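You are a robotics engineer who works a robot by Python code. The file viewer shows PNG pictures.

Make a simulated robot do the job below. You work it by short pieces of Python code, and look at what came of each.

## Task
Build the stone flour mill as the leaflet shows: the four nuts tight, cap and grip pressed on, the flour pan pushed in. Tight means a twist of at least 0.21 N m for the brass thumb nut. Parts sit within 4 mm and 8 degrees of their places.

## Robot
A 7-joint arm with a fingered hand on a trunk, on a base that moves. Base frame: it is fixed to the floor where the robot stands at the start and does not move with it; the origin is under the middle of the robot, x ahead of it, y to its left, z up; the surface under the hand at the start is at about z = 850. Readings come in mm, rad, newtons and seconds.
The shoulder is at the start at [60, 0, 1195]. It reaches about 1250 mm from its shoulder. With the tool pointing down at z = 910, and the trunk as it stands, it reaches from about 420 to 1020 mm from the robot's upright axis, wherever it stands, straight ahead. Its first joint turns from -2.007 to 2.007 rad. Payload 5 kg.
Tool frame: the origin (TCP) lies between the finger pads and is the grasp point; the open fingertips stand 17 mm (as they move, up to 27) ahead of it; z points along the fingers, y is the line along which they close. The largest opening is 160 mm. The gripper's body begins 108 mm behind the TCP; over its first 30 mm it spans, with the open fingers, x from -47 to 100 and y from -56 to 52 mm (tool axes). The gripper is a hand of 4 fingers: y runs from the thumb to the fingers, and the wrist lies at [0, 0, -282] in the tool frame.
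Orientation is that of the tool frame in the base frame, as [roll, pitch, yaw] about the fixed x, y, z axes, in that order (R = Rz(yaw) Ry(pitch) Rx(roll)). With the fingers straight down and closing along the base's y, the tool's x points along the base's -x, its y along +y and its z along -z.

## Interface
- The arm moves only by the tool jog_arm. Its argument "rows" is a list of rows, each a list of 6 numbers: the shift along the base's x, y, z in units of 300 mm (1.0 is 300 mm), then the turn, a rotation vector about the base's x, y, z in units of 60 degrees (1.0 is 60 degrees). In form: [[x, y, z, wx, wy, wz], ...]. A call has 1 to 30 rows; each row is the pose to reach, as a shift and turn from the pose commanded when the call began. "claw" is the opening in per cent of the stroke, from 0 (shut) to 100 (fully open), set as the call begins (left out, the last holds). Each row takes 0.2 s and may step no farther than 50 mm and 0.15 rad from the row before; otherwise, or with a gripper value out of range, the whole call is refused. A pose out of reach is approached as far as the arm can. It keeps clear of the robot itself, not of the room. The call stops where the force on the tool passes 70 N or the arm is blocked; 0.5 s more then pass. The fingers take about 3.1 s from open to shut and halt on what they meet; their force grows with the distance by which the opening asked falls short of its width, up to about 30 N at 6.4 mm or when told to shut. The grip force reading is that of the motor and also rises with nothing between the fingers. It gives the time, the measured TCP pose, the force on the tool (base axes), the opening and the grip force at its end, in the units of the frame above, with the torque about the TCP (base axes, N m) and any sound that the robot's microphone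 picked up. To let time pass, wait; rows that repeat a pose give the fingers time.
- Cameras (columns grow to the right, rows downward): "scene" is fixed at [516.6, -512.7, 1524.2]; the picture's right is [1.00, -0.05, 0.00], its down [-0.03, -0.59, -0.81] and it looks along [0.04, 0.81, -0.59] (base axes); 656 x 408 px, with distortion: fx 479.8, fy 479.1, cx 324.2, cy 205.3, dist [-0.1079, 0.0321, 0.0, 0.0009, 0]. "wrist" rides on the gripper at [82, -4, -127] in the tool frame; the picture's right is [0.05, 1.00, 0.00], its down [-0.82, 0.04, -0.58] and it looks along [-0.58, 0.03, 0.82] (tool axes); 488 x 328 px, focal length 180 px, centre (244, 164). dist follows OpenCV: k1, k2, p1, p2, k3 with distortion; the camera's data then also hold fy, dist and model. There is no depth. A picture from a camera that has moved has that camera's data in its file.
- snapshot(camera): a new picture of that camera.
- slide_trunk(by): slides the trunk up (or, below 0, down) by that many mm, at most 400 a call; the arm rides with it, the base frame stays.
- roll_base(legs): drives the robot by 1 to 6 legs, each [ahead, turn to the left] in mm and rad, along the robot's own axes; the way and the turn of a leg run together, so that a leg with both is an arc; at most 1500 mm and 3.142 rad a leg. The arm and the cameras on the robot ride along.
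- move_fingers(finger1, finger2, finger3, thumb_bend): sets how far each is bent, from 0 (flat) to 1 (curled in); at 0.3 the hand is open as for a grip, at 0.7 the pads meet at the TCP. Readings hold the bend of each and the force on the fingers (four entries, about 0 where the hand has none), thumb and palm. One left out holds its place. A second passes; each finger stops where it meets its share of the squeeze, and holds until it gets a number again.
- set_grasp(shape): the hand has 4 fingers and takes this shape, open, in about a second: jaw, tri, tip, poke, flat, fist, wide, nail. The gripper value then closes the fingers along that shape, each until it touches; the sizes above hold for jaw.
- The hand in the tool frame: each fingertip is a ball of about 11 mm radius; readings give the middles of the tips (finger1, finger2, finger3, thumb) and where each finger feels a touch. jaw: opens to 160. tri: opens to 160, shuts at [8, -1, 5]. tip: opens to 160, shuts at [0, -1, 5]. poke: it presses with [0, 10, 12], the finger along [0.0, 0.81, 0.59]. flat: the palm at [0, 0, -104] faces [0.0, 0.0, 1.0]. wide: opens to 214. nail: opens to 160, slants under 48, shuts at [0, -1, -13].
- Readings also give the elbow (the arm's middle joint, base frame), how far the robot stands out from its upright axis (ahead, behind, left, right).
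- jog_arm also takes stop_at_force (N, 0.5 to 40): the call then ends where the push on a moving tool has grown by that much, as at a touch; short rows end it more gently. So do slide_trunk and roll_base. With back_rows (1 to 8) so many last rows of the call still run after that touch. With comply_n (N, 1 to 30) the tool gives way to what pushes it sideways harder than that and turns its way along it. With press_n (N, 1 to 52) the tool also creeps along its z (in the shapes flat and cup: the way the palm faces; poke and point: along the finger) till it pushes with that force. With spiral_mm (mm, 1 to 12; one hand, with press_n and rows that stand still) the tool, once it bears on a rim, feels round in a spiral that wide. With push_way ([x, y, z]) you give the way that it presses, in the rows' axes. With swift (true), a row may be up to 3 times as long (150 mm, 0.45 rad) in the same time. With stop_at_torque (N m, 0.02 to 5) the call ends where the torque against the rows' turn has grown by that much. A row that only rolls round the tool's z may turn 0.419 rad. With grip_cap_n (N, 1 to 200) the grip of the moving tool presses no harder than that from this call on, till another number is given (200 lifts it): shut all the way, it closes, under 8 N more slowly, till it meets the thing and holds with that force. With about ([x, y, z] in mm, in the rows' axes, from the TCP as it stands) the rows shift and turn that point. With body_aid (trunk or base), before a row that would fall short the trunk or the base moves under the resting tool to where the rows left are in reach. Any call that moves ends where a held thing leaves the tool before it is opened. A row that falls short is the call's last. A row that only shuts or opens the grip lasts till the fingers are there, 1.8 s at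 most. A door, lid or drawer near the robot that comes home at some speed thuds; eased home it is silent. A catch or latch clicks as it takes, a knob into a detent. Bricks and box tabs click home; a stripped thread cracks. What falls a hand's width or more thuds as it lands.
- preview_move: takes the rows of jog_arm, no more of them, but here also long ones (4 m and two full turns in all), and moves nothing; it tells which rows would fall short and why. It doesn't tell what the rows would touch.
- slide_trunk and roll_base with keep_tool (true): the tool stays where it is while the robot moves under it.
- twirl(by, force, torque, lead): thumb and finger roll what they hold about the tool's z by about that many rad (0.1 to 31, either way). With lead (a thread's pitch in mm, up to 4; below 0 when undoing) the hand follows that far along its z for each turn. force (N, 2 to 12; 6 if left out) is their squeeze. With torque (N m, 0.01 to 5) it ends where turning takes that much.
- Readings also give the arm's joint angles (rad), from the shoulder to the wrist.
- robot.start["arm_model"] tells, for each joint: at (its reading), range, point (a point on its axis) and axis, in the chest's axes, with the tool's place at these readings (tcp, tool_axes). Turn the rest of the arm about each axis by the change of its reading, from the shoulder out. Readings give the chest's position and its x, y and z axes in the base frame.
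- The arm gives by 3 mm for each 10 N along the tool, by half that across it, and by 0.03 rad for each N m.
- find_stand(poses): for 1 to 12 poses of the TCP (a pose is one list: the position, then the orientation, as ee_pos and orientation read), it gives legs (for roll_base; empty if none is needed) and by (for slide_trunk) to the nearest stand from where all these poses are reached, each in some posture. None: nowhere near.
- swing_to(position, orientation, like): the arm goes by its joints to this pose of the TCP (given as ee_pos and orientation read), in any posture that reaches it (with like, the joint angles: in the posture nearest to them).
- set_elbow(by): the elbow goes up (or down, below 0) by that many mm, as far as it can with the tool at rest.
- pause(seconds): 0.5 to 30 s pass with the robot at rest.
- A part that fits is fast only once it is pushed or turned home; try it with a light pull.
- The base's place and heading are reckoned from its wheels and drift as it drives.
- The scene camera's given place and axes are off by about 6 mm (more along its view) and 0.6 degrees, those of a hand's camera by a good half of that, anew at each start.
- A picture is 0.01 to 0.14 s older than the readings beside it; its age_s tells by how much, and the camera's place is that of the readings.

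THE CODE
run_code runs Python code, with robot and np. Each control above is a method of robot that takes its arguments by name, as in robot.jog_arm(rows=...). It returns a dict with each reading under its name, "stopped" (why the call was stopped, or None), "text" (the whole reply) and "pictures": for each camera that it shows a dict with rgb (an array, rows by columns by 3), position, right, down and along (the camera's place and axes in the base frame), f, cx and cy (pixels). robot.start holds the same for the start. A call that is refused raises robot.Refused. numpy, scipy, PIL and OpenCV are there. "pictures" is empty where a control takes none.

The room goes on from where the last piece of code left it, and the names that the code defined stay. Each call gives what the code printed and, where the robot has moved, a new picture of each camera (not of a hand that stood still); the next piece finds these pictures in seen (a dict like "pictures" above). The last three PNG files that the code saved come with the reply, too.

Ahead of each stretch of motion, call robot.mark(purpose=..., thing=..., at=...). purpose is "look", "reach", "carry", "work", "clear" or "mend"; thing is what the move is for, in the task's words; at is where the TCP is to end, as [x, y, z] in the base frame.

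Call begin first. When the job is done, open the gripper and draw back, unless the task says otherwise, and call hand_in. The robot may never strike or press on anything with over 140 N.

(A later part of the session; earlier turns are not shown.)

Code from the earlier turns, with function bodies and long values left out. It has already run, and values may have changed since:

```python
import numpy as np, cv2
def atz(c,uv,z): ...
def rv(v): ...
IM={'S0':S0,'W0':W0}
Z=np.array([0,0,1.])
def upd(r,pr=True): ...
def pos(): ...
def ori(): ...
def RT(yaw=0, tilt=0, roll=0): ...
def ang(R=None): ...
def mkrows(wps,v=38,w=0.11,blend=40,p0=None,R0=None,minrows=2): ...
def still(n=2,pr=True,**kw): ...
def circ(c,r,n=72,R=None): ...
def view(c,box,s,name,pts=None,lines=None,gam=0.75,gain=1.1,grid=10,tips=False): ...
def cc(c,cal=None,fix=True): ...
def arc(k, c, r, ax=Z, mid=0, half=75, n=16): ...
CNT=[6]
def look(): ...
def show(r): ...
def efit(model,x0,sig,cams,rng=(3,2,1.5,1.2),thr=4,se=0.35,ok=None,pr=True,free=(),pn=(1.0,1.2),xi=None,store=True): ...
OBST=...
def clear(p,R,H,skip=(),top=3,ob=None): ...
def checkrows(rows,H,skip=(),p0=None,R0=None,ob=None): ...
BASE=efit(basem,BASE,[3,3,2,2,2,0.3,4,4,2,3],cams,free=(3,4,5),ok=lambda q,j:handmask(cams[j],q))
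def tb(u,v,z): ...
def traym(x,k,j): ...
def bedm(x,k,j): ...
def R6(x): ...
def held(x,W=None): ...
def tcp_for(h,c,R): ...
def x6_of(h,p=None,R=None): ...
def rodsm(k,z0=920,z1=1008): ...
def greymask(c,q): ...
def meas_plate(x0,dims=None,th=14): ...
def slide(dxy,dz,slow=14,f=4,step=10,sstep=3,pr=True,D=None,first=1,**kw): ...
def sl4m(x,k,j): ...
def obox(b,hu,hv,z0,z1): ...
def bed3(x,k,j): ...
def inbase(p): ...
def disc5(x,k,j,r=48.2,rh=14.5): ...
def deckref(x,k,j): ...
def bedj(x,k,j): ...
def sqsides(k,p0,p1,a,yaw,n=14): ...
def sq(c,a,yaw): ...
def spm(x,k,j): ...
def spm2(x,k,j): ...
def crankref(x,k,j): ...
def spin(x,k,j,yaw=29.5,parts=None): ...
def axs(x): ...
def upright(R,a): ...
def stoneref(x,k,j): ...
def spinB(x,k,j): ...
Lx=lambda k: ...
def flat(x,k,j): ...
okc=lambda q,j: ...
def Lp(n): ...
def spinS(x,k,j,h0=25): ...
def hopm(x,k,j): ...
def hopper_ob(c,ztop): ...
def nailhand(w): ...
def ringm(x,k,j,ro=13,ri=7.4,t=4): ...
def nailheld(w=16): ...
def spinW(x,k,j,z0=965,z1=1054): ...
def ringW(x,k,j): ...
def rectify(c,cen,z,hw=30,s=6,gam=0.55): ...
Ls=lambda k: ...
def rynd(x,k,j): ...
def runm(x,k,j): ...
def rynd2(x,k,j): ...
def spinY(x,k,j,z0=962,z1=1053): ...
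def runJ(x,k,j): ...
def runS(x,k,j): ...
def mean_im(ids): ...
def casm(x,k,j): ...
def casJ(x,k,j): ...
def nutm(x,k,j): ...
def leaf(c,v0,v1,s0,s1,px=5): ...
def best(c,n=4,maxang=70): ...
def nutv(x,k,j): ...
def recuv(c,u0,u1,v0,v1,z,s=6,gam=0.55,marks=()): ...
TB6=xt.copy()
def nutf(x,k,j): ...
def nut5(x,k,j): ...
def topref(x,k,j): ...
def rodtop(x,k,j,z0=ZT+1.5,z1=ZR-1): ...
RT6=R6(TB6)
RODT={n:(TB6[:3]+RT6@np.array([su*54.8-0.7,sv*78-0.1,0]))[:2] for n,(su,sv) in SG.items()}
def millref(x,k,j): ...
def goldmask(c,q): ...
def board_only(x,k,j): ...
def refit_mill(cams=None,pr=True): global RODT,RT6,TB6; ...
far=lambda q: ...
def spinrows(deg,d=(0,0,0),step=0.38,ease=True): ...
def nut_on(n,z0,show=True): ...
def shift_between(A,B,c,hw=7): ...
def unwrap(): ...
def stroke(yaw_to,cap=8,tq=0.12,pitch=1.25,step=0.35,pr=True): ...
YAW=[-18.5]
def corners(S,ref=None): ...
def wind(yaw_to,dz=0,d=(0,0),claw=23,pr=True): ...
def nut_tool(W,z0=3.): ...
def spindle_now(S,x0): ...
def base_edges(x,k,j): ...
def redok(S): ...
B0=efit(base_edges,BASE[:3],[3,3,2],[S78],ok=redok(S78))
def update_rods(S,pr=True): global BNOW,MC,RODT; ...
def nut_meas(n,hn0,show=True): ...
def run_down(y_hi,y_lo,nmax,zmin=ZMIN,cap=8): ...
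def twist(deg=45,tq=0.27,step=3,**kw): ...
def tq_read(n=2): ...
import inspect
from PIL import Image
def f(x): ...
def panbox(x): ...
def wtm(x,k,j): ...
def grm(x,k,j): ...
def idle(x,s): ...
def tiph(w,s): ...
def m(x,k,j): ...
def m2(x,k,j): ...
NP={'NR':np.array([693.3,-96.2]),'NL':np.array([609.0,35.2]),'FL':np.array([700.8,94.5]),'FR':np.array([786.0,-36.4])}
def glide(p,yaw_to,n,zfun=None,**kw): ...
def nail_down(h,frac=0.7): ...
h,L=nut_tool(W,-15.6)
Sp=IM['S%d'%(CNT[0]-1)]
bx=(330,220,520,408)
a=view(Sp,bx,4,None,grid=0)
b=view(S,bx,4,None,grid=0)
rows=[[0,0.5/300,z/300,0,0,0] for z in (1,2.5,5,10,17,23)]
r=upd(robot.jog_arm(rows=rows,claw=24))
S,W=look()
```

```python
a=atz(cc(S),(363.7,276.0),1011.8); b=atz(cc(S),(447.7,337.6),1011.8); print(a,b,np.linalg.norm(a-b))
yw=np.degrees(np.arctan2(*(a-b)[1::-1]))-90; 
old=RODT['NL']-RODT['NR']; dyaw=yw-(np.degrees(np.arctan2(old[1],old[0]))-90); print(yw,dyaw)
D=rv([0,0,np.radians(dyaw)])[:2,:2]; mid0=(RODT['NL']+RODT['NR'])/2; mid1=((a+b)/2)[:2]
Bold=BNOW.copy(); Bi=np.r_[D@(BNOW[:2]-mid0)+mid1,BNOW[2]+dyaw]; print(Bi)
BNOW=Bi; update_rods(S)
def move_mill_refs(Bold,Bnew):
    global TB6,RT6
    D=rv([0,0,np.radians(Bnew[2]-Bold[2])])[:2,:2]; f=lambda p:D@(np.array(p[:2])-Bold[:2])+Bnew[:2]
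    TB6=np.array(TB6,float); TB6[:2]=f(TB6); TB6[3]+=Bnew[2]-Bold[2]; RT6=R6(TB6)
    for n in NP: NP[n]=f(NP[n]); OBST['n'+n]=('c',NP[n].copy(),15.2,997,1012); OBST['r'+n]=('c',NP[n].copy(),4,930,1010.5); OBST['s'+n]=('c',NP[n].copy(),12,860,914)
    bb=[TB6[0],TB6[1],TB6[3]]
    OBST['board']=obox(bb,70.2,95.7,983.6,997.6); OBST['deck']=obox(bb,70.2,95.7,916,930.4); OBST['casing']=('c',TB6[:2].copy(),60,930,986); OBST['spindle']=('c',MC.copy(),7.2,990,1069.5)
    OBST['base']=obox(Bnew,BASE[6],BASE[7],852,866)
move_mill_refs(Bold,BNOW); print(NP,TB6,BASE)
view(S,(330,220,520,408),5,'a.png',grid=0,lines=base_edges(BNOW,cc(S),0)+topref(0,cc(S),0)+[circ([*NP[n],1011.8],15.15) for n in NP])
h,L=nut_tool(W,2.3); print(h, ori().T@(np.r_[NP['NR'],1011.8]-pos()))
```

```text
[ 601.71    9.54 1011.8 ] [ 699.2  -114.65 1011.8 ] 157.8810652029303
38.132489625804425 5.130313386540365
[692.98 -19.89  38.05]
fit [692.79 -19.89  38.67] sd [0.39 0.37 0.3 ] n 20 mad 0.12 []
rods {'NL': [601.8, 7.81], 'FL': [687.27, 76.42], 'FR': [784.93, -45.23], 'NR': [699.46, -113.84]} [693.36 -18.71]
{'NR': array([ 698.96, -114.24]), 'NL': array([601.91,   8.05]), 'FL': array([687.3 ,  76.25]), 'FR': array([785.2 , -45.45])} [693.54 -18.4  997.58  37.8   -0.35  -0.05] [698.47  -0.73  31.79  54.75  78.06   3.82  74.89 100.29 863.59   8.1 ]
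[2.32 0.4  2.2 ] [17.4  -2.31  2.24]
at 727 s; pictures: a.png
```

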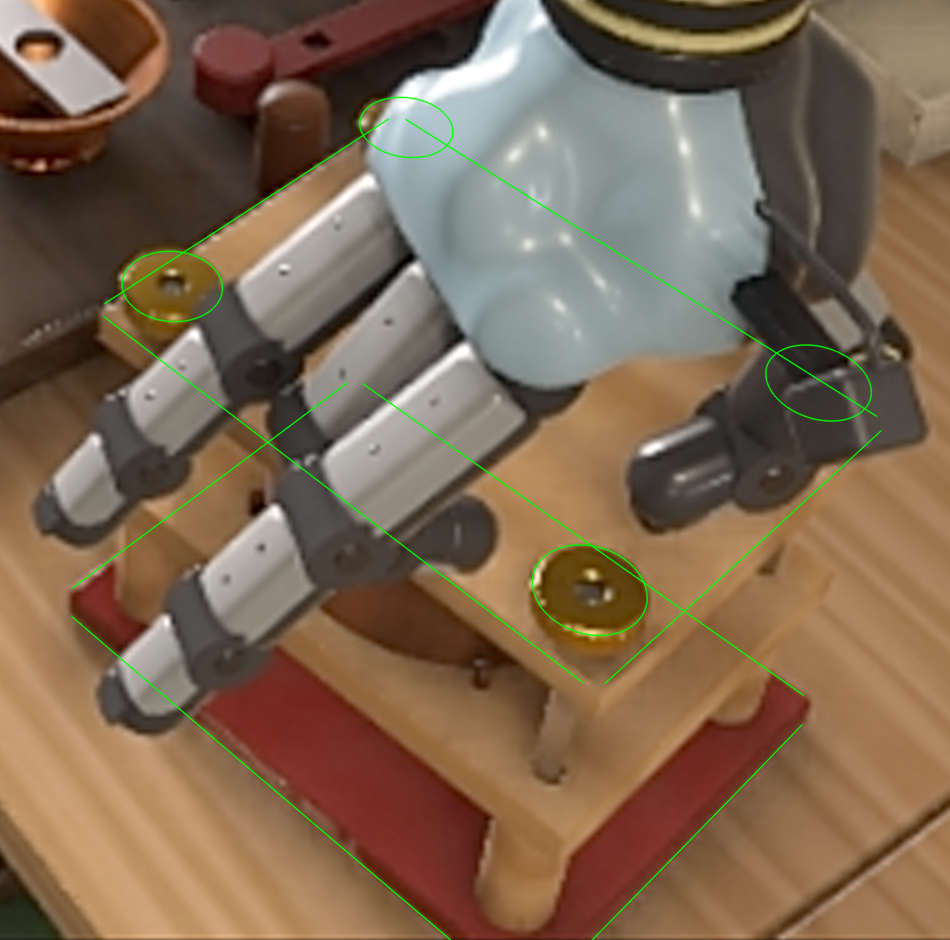

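```python
robot.mark(purpose='mend',thing='brass thumb nut',at=[*NP['NR'],996.3])
print([(y,clear(np.r_[NP['NR'],995.8],RT(y),nailhand(39),skip=('nNR','rNR','board','casing'),top=1)[0][:2]) for y in (-195,-200,-205,-210)])
def zrows(p,yaw_to,n,zs=None):
    rows=glide(p,yaw_to,n,zfun=zs); return [r_[:3]+[0,0,r_[5]] for r_ in rows]
r=upd(robot.jog_arm(rows=zrows(np.r_[NP['NR'],1016],-208,8))); YAW[0]=-208; unwrap()
S,W=look(); h,L=nut_tool(W,pos()[2]-1011.8); print(h)
view(W,(170,90,320,210),6,'w.png',grid=0,lines=L)
```

```text
[(-195, (10.2, 'spindle')), (-200, (16.4, 'spindle')), (-205, (22.9, 'spindle')), (-210, (29.5, 'spindle'))]
t=728.8 pos [ 701.1 -112.5 1016.3] ypr [152.21, -0.34, -0.21] F [-0.2, -0.1, 0.1] T [0.01, 0.05, 0.02] w 38.5 gf 0.1 ff [0.1, 0.1, 0.1, 0.1, 0.1, 0.0] | stop: None
[0.81 1.37 5.28]
at 729 s; pictures: scene, wrist, w.png
```

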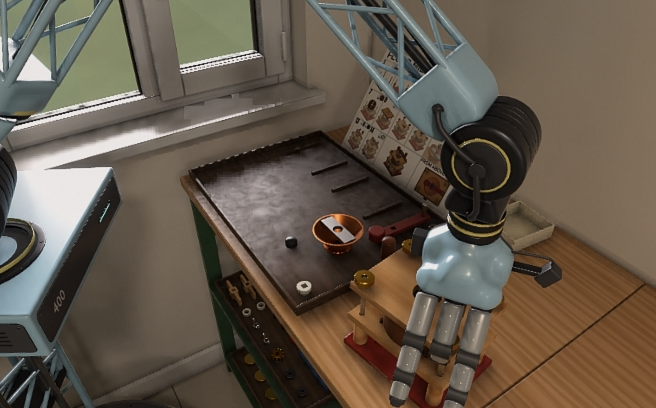

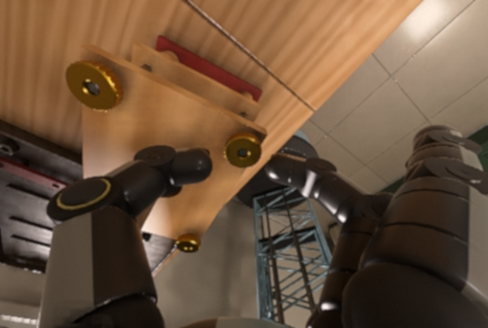

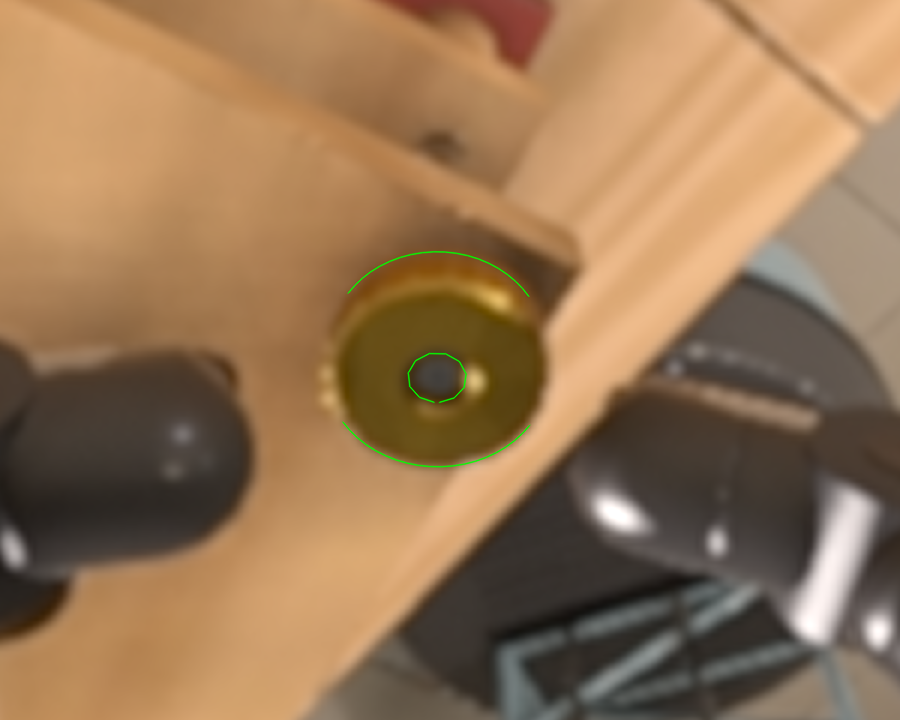

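```python
def nail_down(h,frac=0.65,zt=996.7):
    R0=ori(); R1=RT(ang()[0]); w=R0@np.array(h); d=(w[:2]-(R1@np.array([0,-0.3,0]))[:2])*frac
    r=slide(d,pos()[2]-zt,slow=15,f=2,sstep=4,first=2,step=3,D=R1@R0.T)
    S,W=look(); h,L=nut_tool(W,-15.); print('nut in tool',h); view(W,(150,90,350,230),5,'w.png',grid=0,lines=L); return h
h=nail_down(h)
```

```text
t=730.3 pos [ 700.5 -113.2  996.3] ypr [152.15, 0.06, -0.03] F [-0.2, -0.1, -0.6] T [0.01, -0.01, 0.03] w 38.5 gf 0.0 ff [0.1, 0.1, 0.0, 0.0, 0.1, 0.0] | stop: None
nut in tool [  0.53   0.51 -14.17]
at 730 s; pictures: scene, wrist, w.png
```

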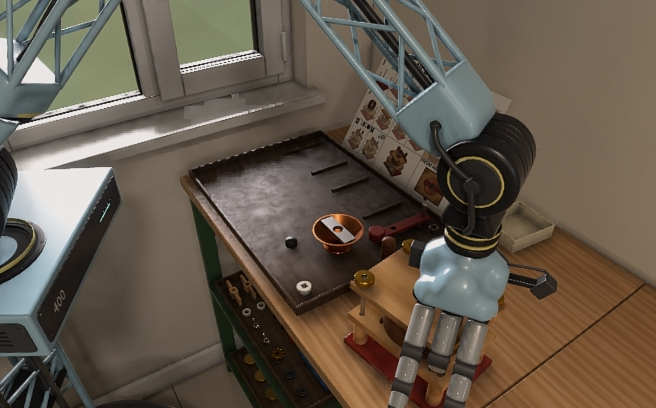

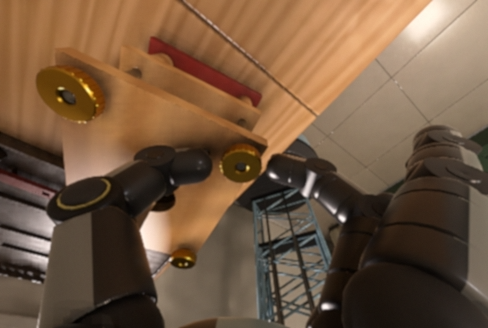

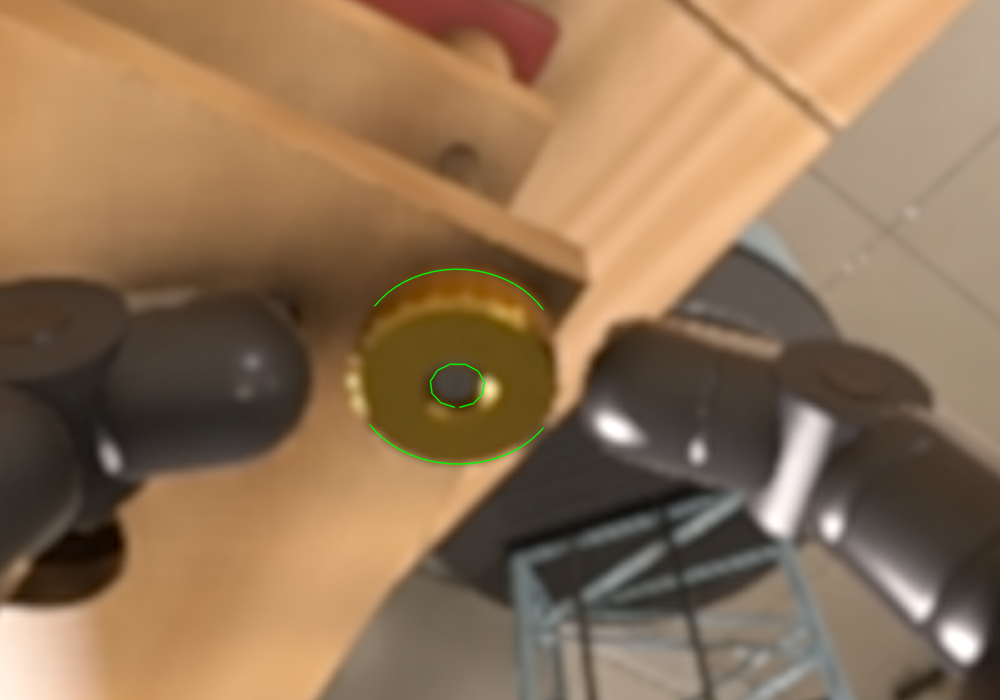

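```python
robot.mark(purpose='work',thing='brass thumb nut',at=list(pos()))
d=ori()@np.array([0.5,0.4,0.7])
r=upd(robot.jog_arm(rows=[list(d/300)+[0,0,0]]*9,claw=0,grip_cap_n=13)); print(r['wrist_force'])
S,W=look(); h,L=nut_tool(W,-15.6); print('nut in tool',h,r['fingertips'])
view(W,(150,90,350,230),5,'w.png',grid=0,lines=L)
```

```text
t=733.1 pos [ 699.4 -114.8  995.9] ypr [152.15, 0.06, -0.03] F [-1.19, -1.7, 0.2] T [0.03, -0.02, 0.01] w 23.5 gf 13.2 ff [0.0, 10.9, 0.2, 0.1, 8.8, 0.0] | stop: None
    {'touch': [None, [-0.1, 15.6, -12.4], None, [0.9, -15.2, -15.0]]}
[-1.7, -1.2, 1.3]
nut in tool [  0.34  -0.96 -15.16] [[29.1, 94.4, 4.7], [-0.6, 21.4, -12.5], [-29.6, 95.3, 4.1], [0.3, -25.8, -15.5]]
at 733 s; pictures: scene, wrist, w.png
```

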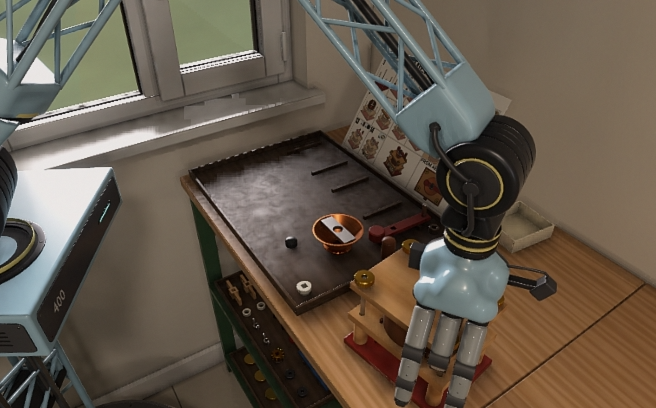

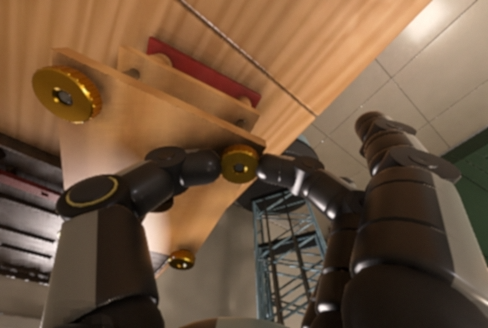

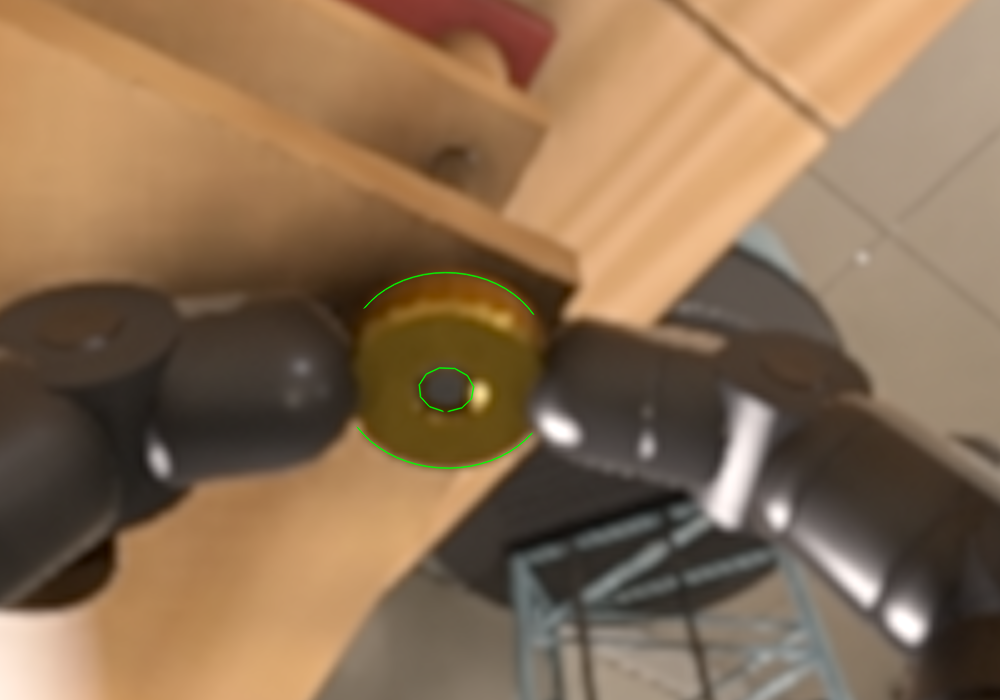

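```python
d=ori()@np.array([0.25,0,1.3])
r=upd(robot.jog_arm(rows=[list(d/300)+[0,0,0]]*3,claw=0,grip_cap_n=27)); print(r['wrist_force'],r['fingertips'])
if np.linalg.norm(r['wrist_force'][:2])>7: r=still(3,claw=24)
S,W=look(); h,L=nut_tool(W,-16); print('nut in tool',h)
view(W,(150,90,350,230),5,'w.png',grid=0,lines=L)
```

```text
t=733.8 pos [ 699.1 -114.2  996.1] ypr [152.27, 0.06, -0.03] F [-1.77, -0.92, 0.95] T [0.01, -0.02, 0.06] w 22.6 gf 27.4 ff [0.0, 24.2, 0.0, 0.0, 23.0, 0.0] | stop: None
    {'touch': [None, [0.4, 15.4, -13.1], None, [0.8, -14.6, -15.0]]}
[-2.0, -0.7, 1.9] [[30.2, 94.7, 4.3], [-0.1, 21.1, -13.2], [-29.6, 95.3, 4.1], [0.2, -23.3, -15.2]]
nut in tool [  0.72  -1.28 -15.77]
at 734 s; pictures: scene, wrist, w.png
```

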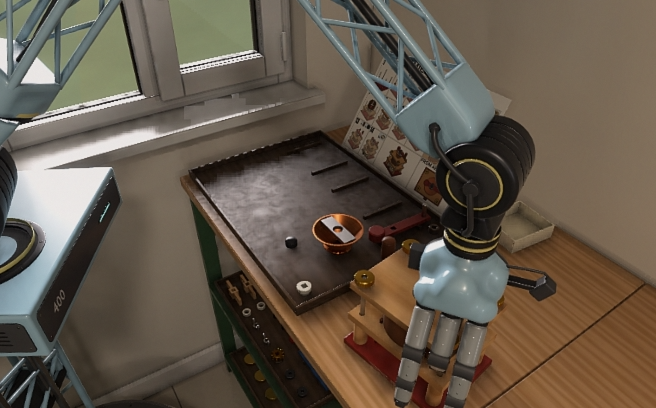

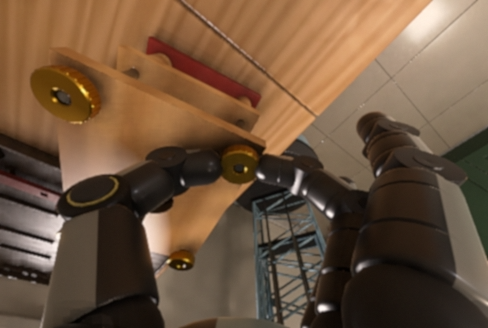

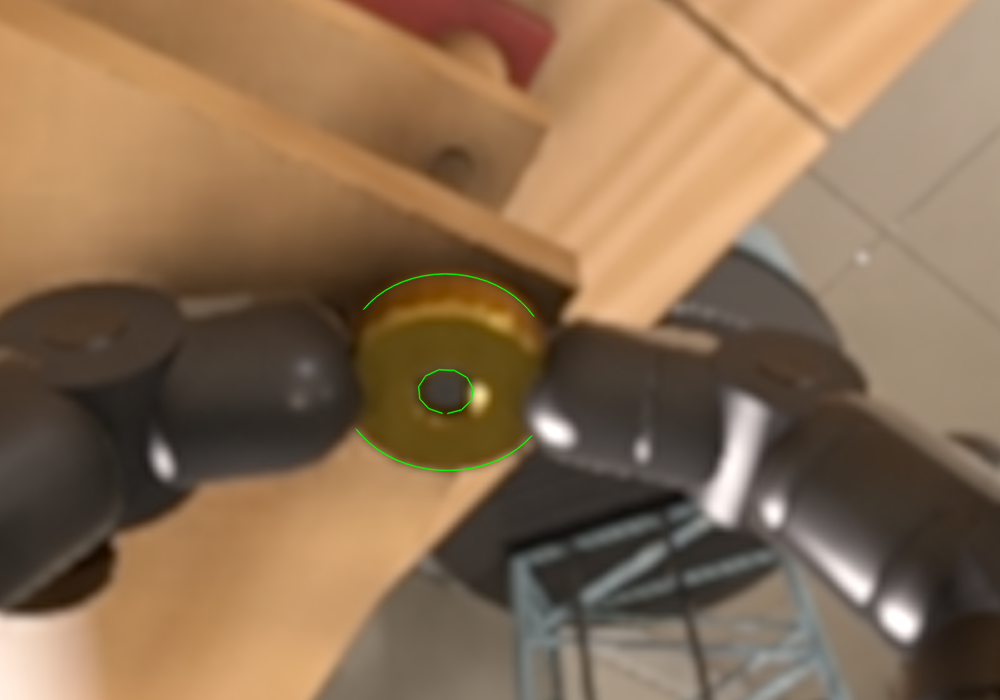

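```python
r=twist(21,0.24,step=3); print(r['fingertips'])
if np.linalg.norm(r['wrist_force'][:2])>7: r=still(3,claw=24)
S,W=look(); h,L=nut_tool(W,-16); print('nut in tool',h)
view(W,(150,90,350,230),5,'w.png',grid=0,lines=L)
```

```text
t=735.7 pos [ 699.2 -115.9  994.5] ypr [131.18, 0.17, 0.03] F [-3.2, -3.9, 1.5] T [0.02, -0.03, 0.24] w 18.7 gf 26.9 ff [0.0, 25.0, 0.1, 0.1, 20.1, 0.1] | stop: None
    {'touch': [None, [0.1, 14.0, -14.1], None, [0.2, -15.2, -15.8]]}
turned 21.1
[[30.1, 94.1, 3.9], [0.0, 17.7, -13.8], [-30.3, 94.6, 5.9], [0.0, -21.2, -15.8]]
nut in tool [ -0.84  -1.58 -16.08]
at 736 s; pictures: scene, wrist, w.png
```

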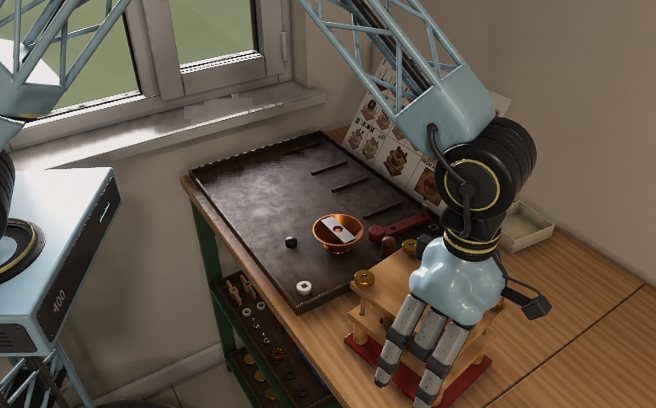

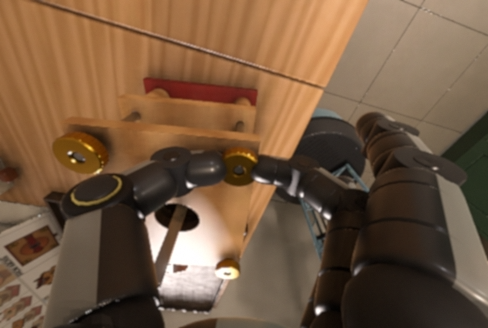

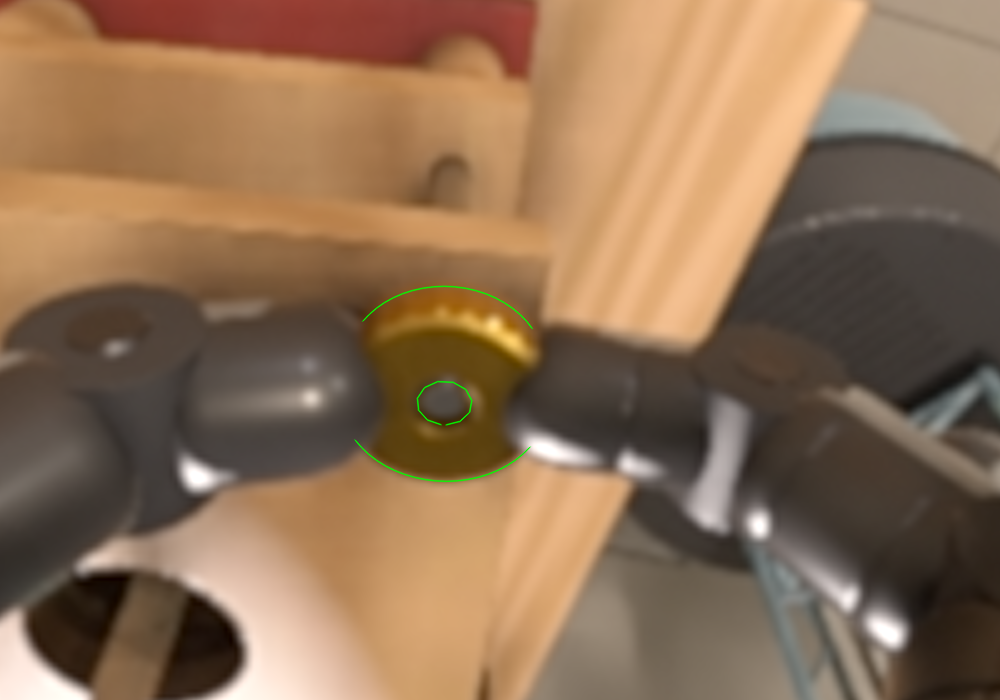

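```python
def twist2(deg,tq,step,d=(0,0,0)):
    ax=-ori()[:,2]; y0=ang()[0]; D=ori()@np.array(d,float); A=np.arange(step,deg+0.1,step)
    rows=[list(D*min(1,(i+1)/2)/300)+list(-ax*a/60) for i,a in enumerate(A)]
    r=upd(robot.jog_arm(rows=rows,stop_at_torque=tq)); unwrap(); print('turned',round((y0-ang()[0]+180)%360-180,1),'F tool',(ori().T@np.array(r['wrist_force'])).round(1),r['fingertips'])
    if abs((ori().T@np.array(r['wrist_force']))[0])>6: r=still(3,claw=24)
    return r
r=twist2(10,0.09,2.5,d=(-0.2,0.6,0))
S,W=look(); h,L=nut_tool(W,-16); print('nut in tool',h)
view(W,(150,90,350,230),5,'w.png',grid=0,lines=L)
```

```text
t=736.7 pos [ 698.9 -115.6  994.9] ypr [127.52, 0.34, -0.21] F [-0.8, -1.2, 0.2] T [0.01, 0.01, 0.23] w 18.0 gf 26.8 ff [0.1, 24.4, 0.0, 0.0, 22.5, 0.1] | stop: stopped in row 4: the torque grew by the amount asked; the commanded pose is now the measured one
    {'touch': [None, [-0.3, 14.3, -14.0], None, [0.2, -15.2, -16.3]]}
turned 3.7 F tool [ 0.5  1.4 -0.2] [[30.1, 94.1, 3.9], [0.0, 17.7, -13.8], [-30.3, 94.6, 5.9], [0.0, -21.2, -15.8]]
nut in tool [ -0.96  -0.89 -16.04]
at 737 s; pictures: scene, wrist, w.png
```

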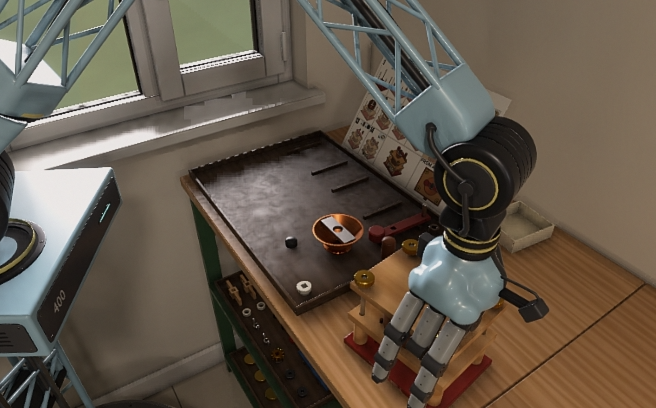

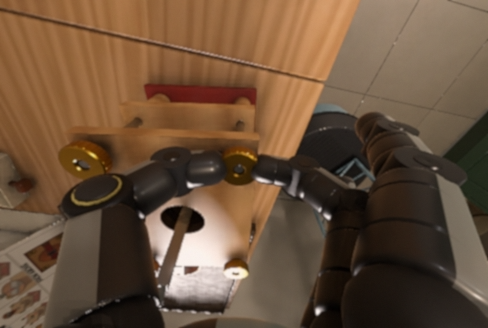

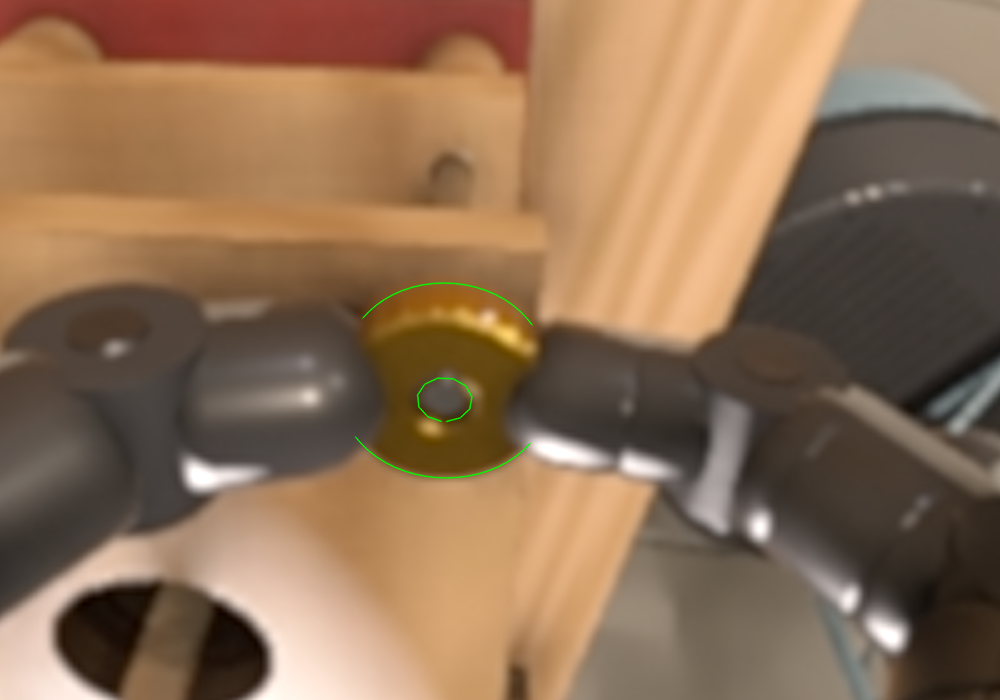

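```python
r=twist2(10,0.14,2.5,d=(-0.2,0,0))
S,W=look(); h,L=nut_tool(W,-16); print('nut in tool',h,YAW)
view(W,(150,90,350,230),5,'w.png',grid=0,lines=L)
```

```text
t=737.7 pos [ 699.  -115.8  994.8] ypr [123.33, 0.29, 0.03] F [-2.2, -1.2, 0.3] T [-0.04, 0.03, 0.26] w 18.2 gf 27.1 ff [0.1, 25.1, 0.0, 0.1, 23.0, 0.0] | stop: stopped in row 4: the torque grew by the amount asked; the commanded pose is now the measured one
    {'touch': [None, [-1.2, 12.9, -13.8], None, [0.9, -15.3, -15.4]]}
turned 4.2 F tool [-0.2  2.5 -0.3] [[30.1, 94.1, 3.9], [0.0, 17.7, -13.8], [-30.3, 94.6, 5.9], [0.0, -21.2, -15.8]]
nut in tool [ -1.14  -1.03 -15.2 ] [np.float64(-236.66552593843835)]
at 738 s; pictures: scene, wrist, w.png
```

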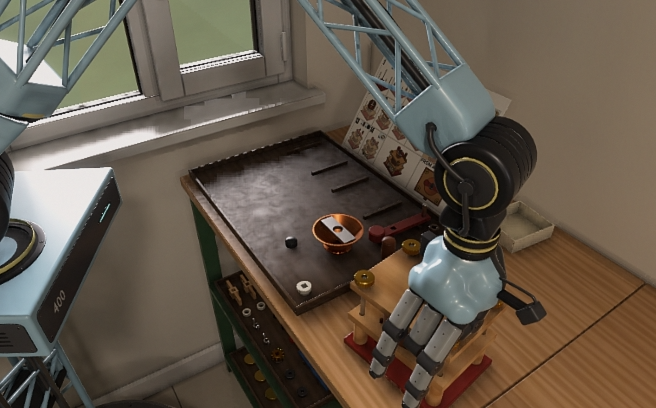

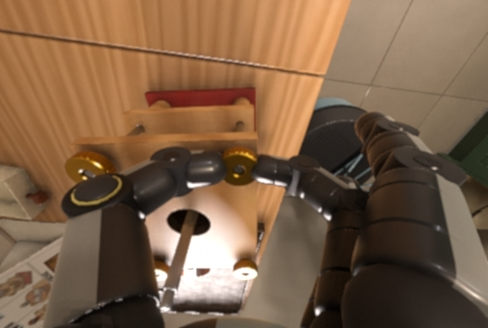

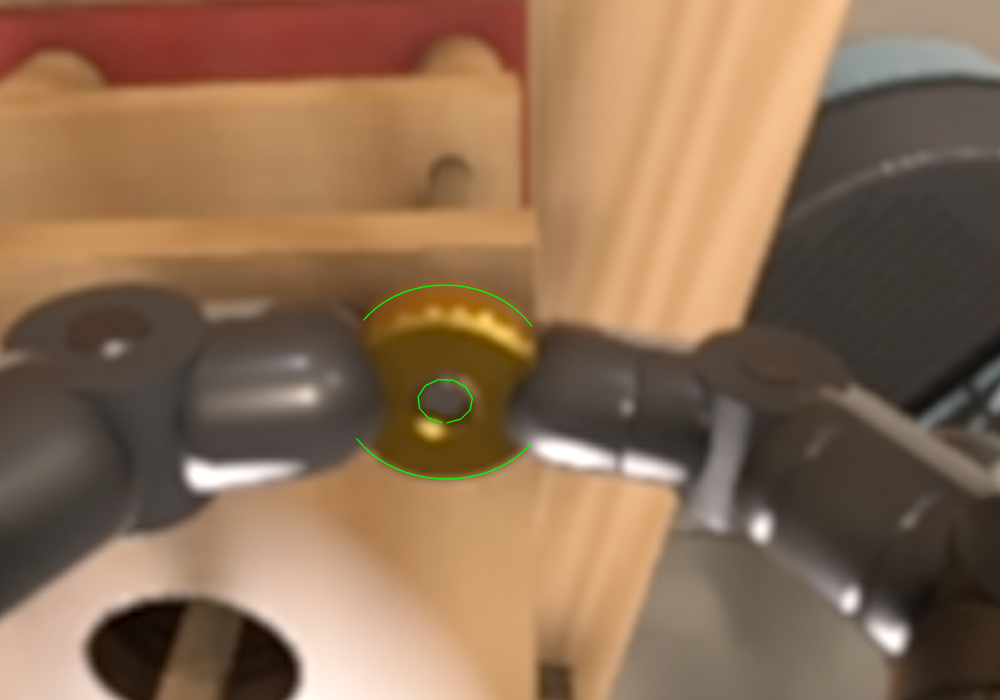

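```python
p0=pos(); R0=ori(); R1=RT(-192)
pe=np.r_[NP['NL'],1016]
wps=[(p0+[0,0,30],R0),(np.array([612,-95,1050.]),RT(-215)),(pe+[-4,-6,18],RT(-194)),(pe,R1)]
rows=[[0]*6]*3+mkrows(wps,v=24,w=0.12,blend=[14,50,14])
c=checkrows(rows[5:],nailhand(39),p0=p0,R0=R0); print(len(rows),c,checkrows(rows,nailhand(39),skip=('nNR','nNL','rNR','rNL','board','casing')))
print([(y,clear(np.r_[NP['NL'],995.8],RT(y),nailhand(39),skip=('nNL','rNL','board','casing'),top=1)[0][:2],clear(np.r_[NP['NL'],995.8],RT(y),np.array(idle(30,1)+idle(-30,1)),top=1)[0][:2]) for y in (-185,-192,-250,-260,-265,-270)])
if checkrows(rows,nailhand(39),skip=('nNR','nNL','rNR','rNL','board','casing'))[0][0]>10:
    robot.mark(purpose='reach',thing='brass thumb nut',at=[*NP['NL'],996.3])
    r=upd(robot.jog_arm(rows=rows,claw=24)); YAW[0]=-192; unwrap()
    S,W=look(); h,L=nut_tool(W,pos()[2]-1011.5); print(h)
    view(W,(170,90,320,210),6,'w.png',grid=0,lines=L)
```

```text
15 [(10.9, 9, 'nNL', [0, 30, -12]), (13.3, 2, 'spindle', [0, -72, -46]), (14.9, 8, 'nNL', [0, -32, -13])] [(13.3, 7, 'spindle', [0, -72, -46]), (16.6, 8, 'spindle', [0, -67, -39]), (22.8, 0, 'nFR', [0, -67, -39])]
[(-185, (32.3, 'spindle'), (18.5, 'board')), (-192, (32.3, 'spindle'), (27.8, 'board')), (-250, (28.0, 'nFL'), (61.5, 'nNL')), (-260, (20.0, 'spindle'), (60.8, 'board')), (-265, (13.5, 'spindle'), (60.6, 'board')), (-270, (7.5, 'spindle'), (60.7, 'board'))]
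t=742.2 pos [ 601.7    6.6 1016.1] ypr [167.8, 0.23, 0.21] F [-0.2, -0.9, -0.5] T [0.01, 0.0, 0.02] w 39.3 gf 0.0 ff [0.0, 0.1, 0.1, 0.0, 0.0, 0.1] | stop: None
[-3.3  -1.44  4.94]
at 742 s; pictures: scene, wrist, w.png
```

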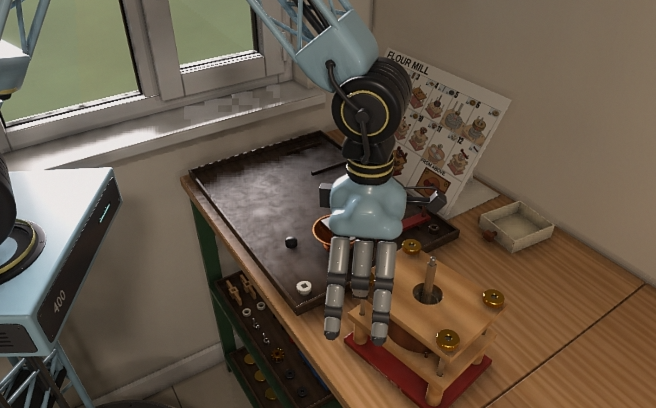

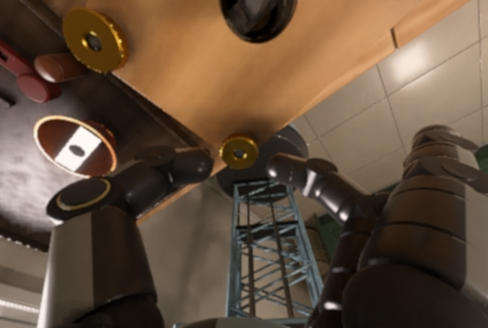

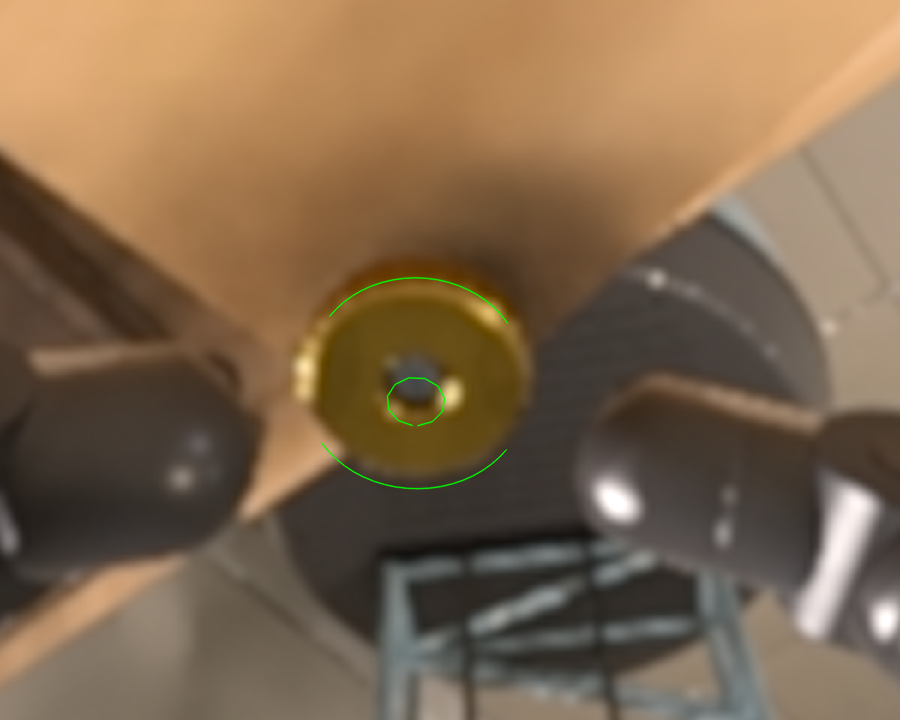

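```python
def nut_tool(W,z0=3.,x0=(0,-1)):
    W.pop('fix',None)
    def m(x,k,j):
        c=W['tcp']+W['R']@np.array(x[:3]); return [arc(k,c,15.15,Z,180,48,20),arc(k,c-Z*7.6,15.15,Z,0,50,20),arc(k,c,4.0,Z,0,175,12)]
    h=efit(m,[x0[0],x0[1],z0],[2,2,1.0],[W],rng=(3,2,1.5,1.2),pr=False); return h,m(h,cc(W),0)
h,L=nut_tool(W,pos()[2]-1011.3); print(h)
view(W,(170,90,320,210),6,'w.png',grid=0,lines=L)
```

```text
[ 0.59 -1.71  3.03]
at 742 s; pictures: w.png
```

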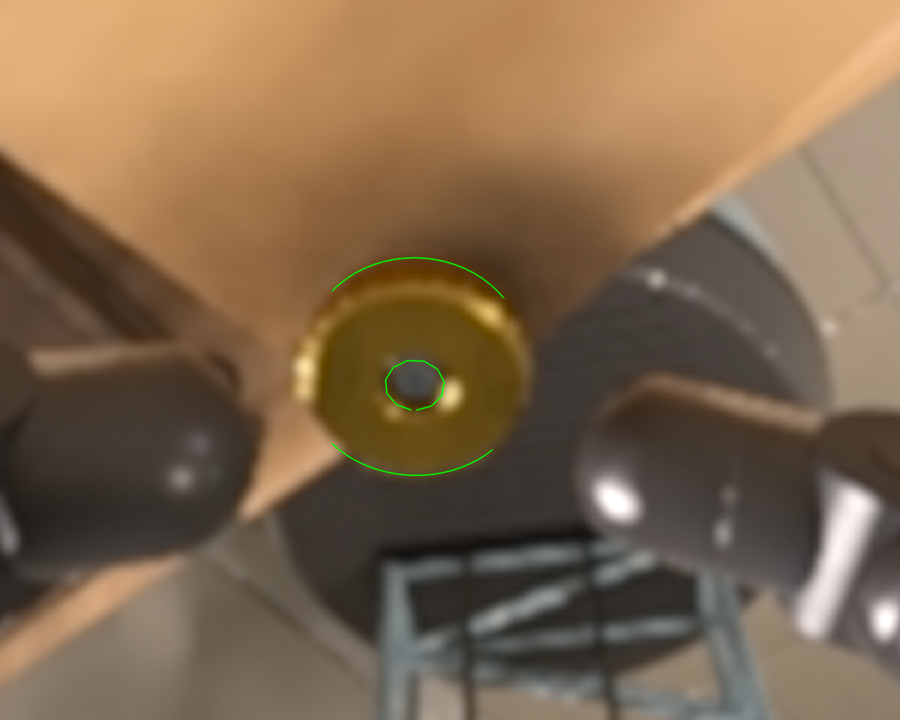

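```python
h=nail_down(np.array([0.1,-1.7,4.]),zt=996.8)
```

```text
t=743.8 pos [603.2   9.  997. ] ypr [167.68, -0.34, -0.26] F [0.0, 0.2, 2.3] T [-0.08, 0.06, -0.04] w 39.9 gf 0.0 ff [0.0, 0.4, 0.0, 0.0, 0.0, 0.0] | stop: None
    {'touch': [None, [4.2, 24.2, -2.1], None, None]}
nut in tool [ -0.43   1.28 -16.22]
at 744 s; pictures: scene, wrist, w.png
```

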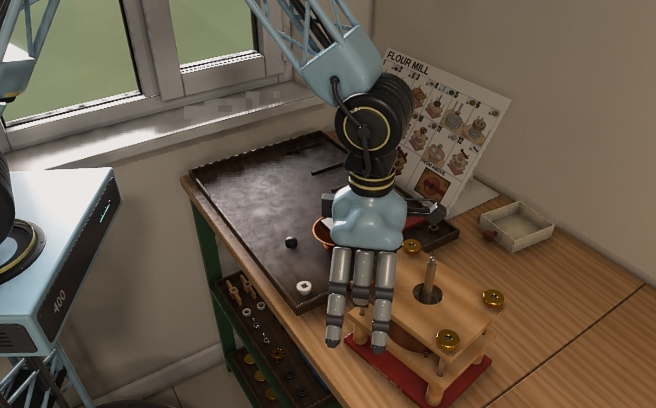

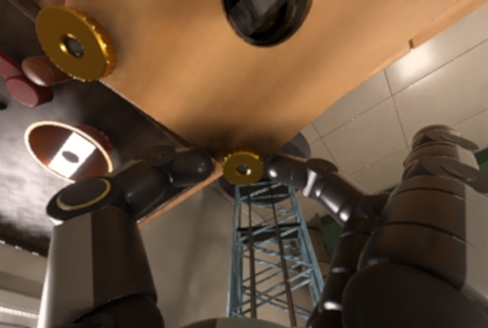

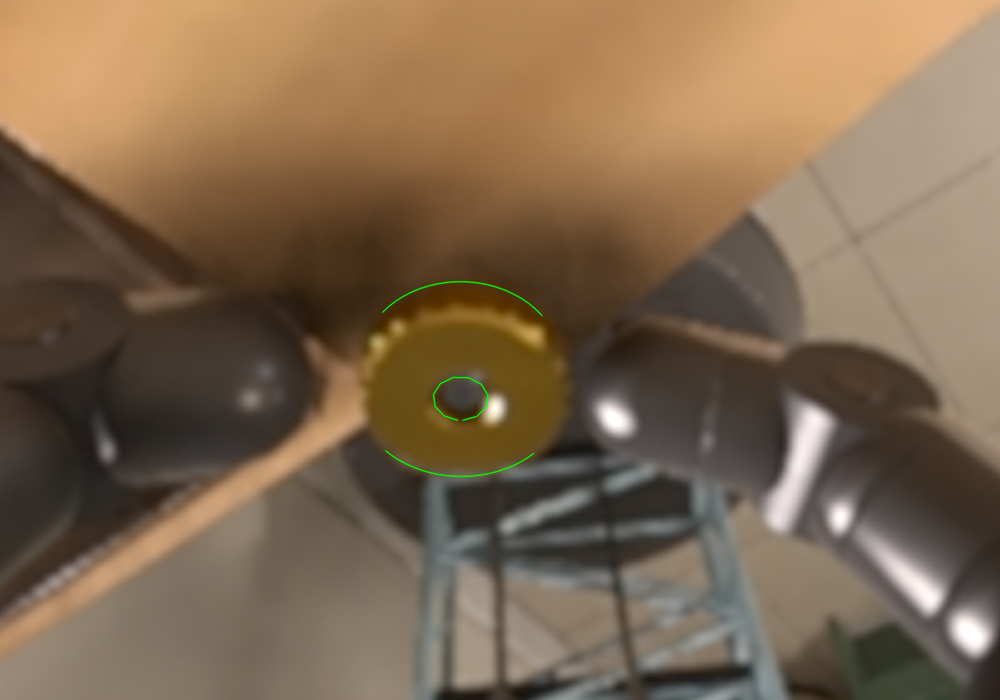

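```python
robot.mark(purpose='work',thing='brass thumb nut',at=list(pos()))
d=ori()@np.array([-0.15,1.0,-0.4])
r=upd(robot.jog_arm(rows=[list(d/300)+[0,0,0]]*9,claw=0,grip_cap_n=13)); print(r['wrist_force'])
S,W=look(); h,L=nut_tool(W,-16); print('nut in tool',h,r['fingertips'])
view(W,(150,90,350,230),5,'w.png',grid=0,lines=L)
```

```text
t=746.0 pos [602.8   8.2 997.6] ypr [167.68, -0.34, -0.38] F [-0.38, -0.94, 0.05] T [0.0, -0.04, 0.01] w 26.0 gf 6.0 ff [0.1, 6.8, 0.1, 0.1, 4.9, 0.0] | stop: None
    {'touch': [None, [1.2, 16.2, -11.6], None, [-1.9, -14.8, -15.2]]}
[-1.0, -1.2, -0.7]
nut in tool [  0.04  -0.09 -16.2 ] [[29.7, 101.8, 0.7], [0.1, 24.6, -12.2], [-29.8, 101.6, 0.9], [-0.1, -24.8, -15.2]]
at 746 s; pictures: scene, wrist, w.png
```

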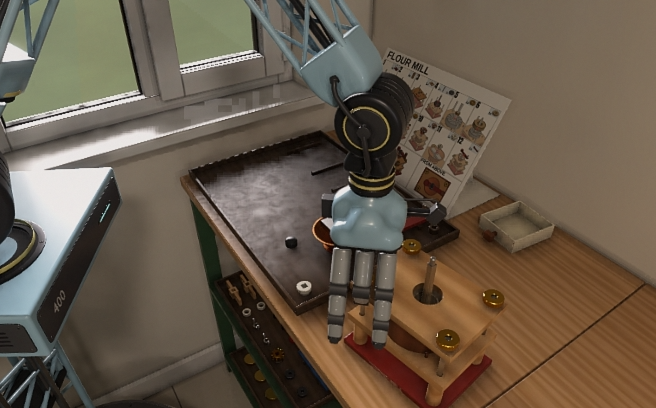

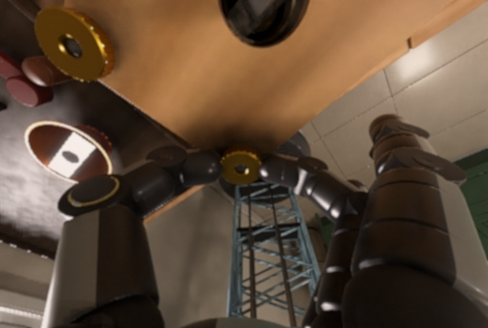

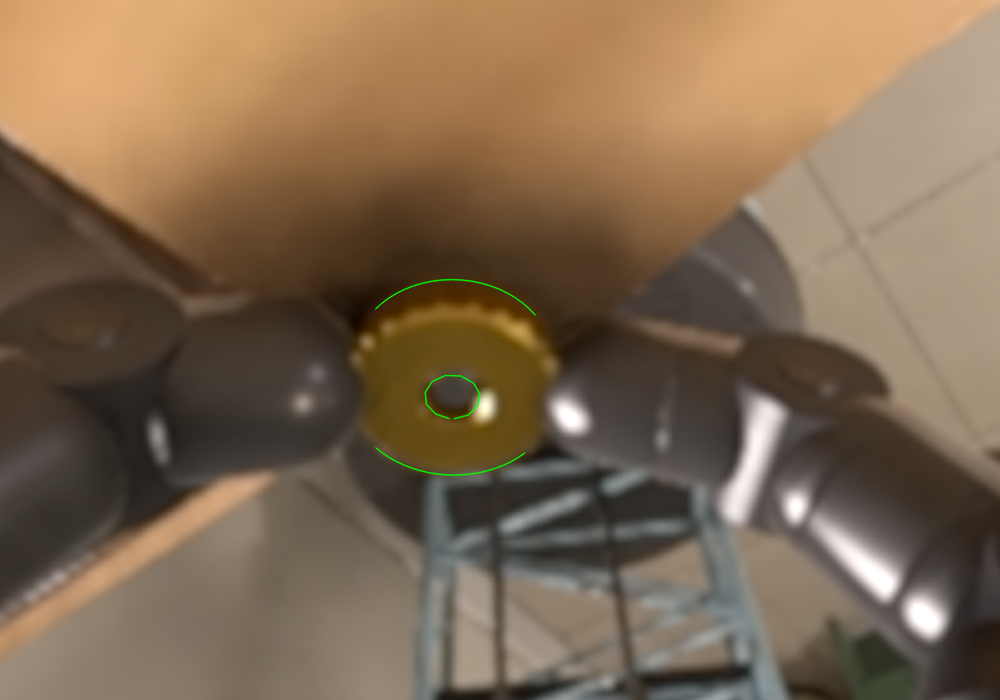

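```python
r=twist2(66,0.11,6)
S,W=look(); h,L=nut_tool(W,-16); print('nut in tool',h,YAW)
view(W,(150,90,350,230),5,'w.png',grid=0,lines=L)
```

```text
t=748.6 pos [602.6   8.5 997.7] ypr [101.45, -0.52, 0.26] F [0.1, -2.9, -0.4] T [0.03, 0.04, 0.08] w 24.3 gf 12.7 ff [0.0, 10.8, 0.0, 0.0, 10.4, 0.0] | stop: None
    {'touch': [None, [0.7, 15.1, -11.9], None, [-0.6, -13.6, -14.5]]}
turned 66.2 F tool [2.9 0.5 0.4] [[29.6, 95.2, 3.5], [0.0, 23.3, -11.8], [-29.9, 95.3, 4.2], [-0.1, -24.8, -15.2]]
nut in tool [  0.47  -0.08 -14.69] [np.float64(-258.5525137124359)]
at 749 s; pictures: scene, wrist, w.png
```

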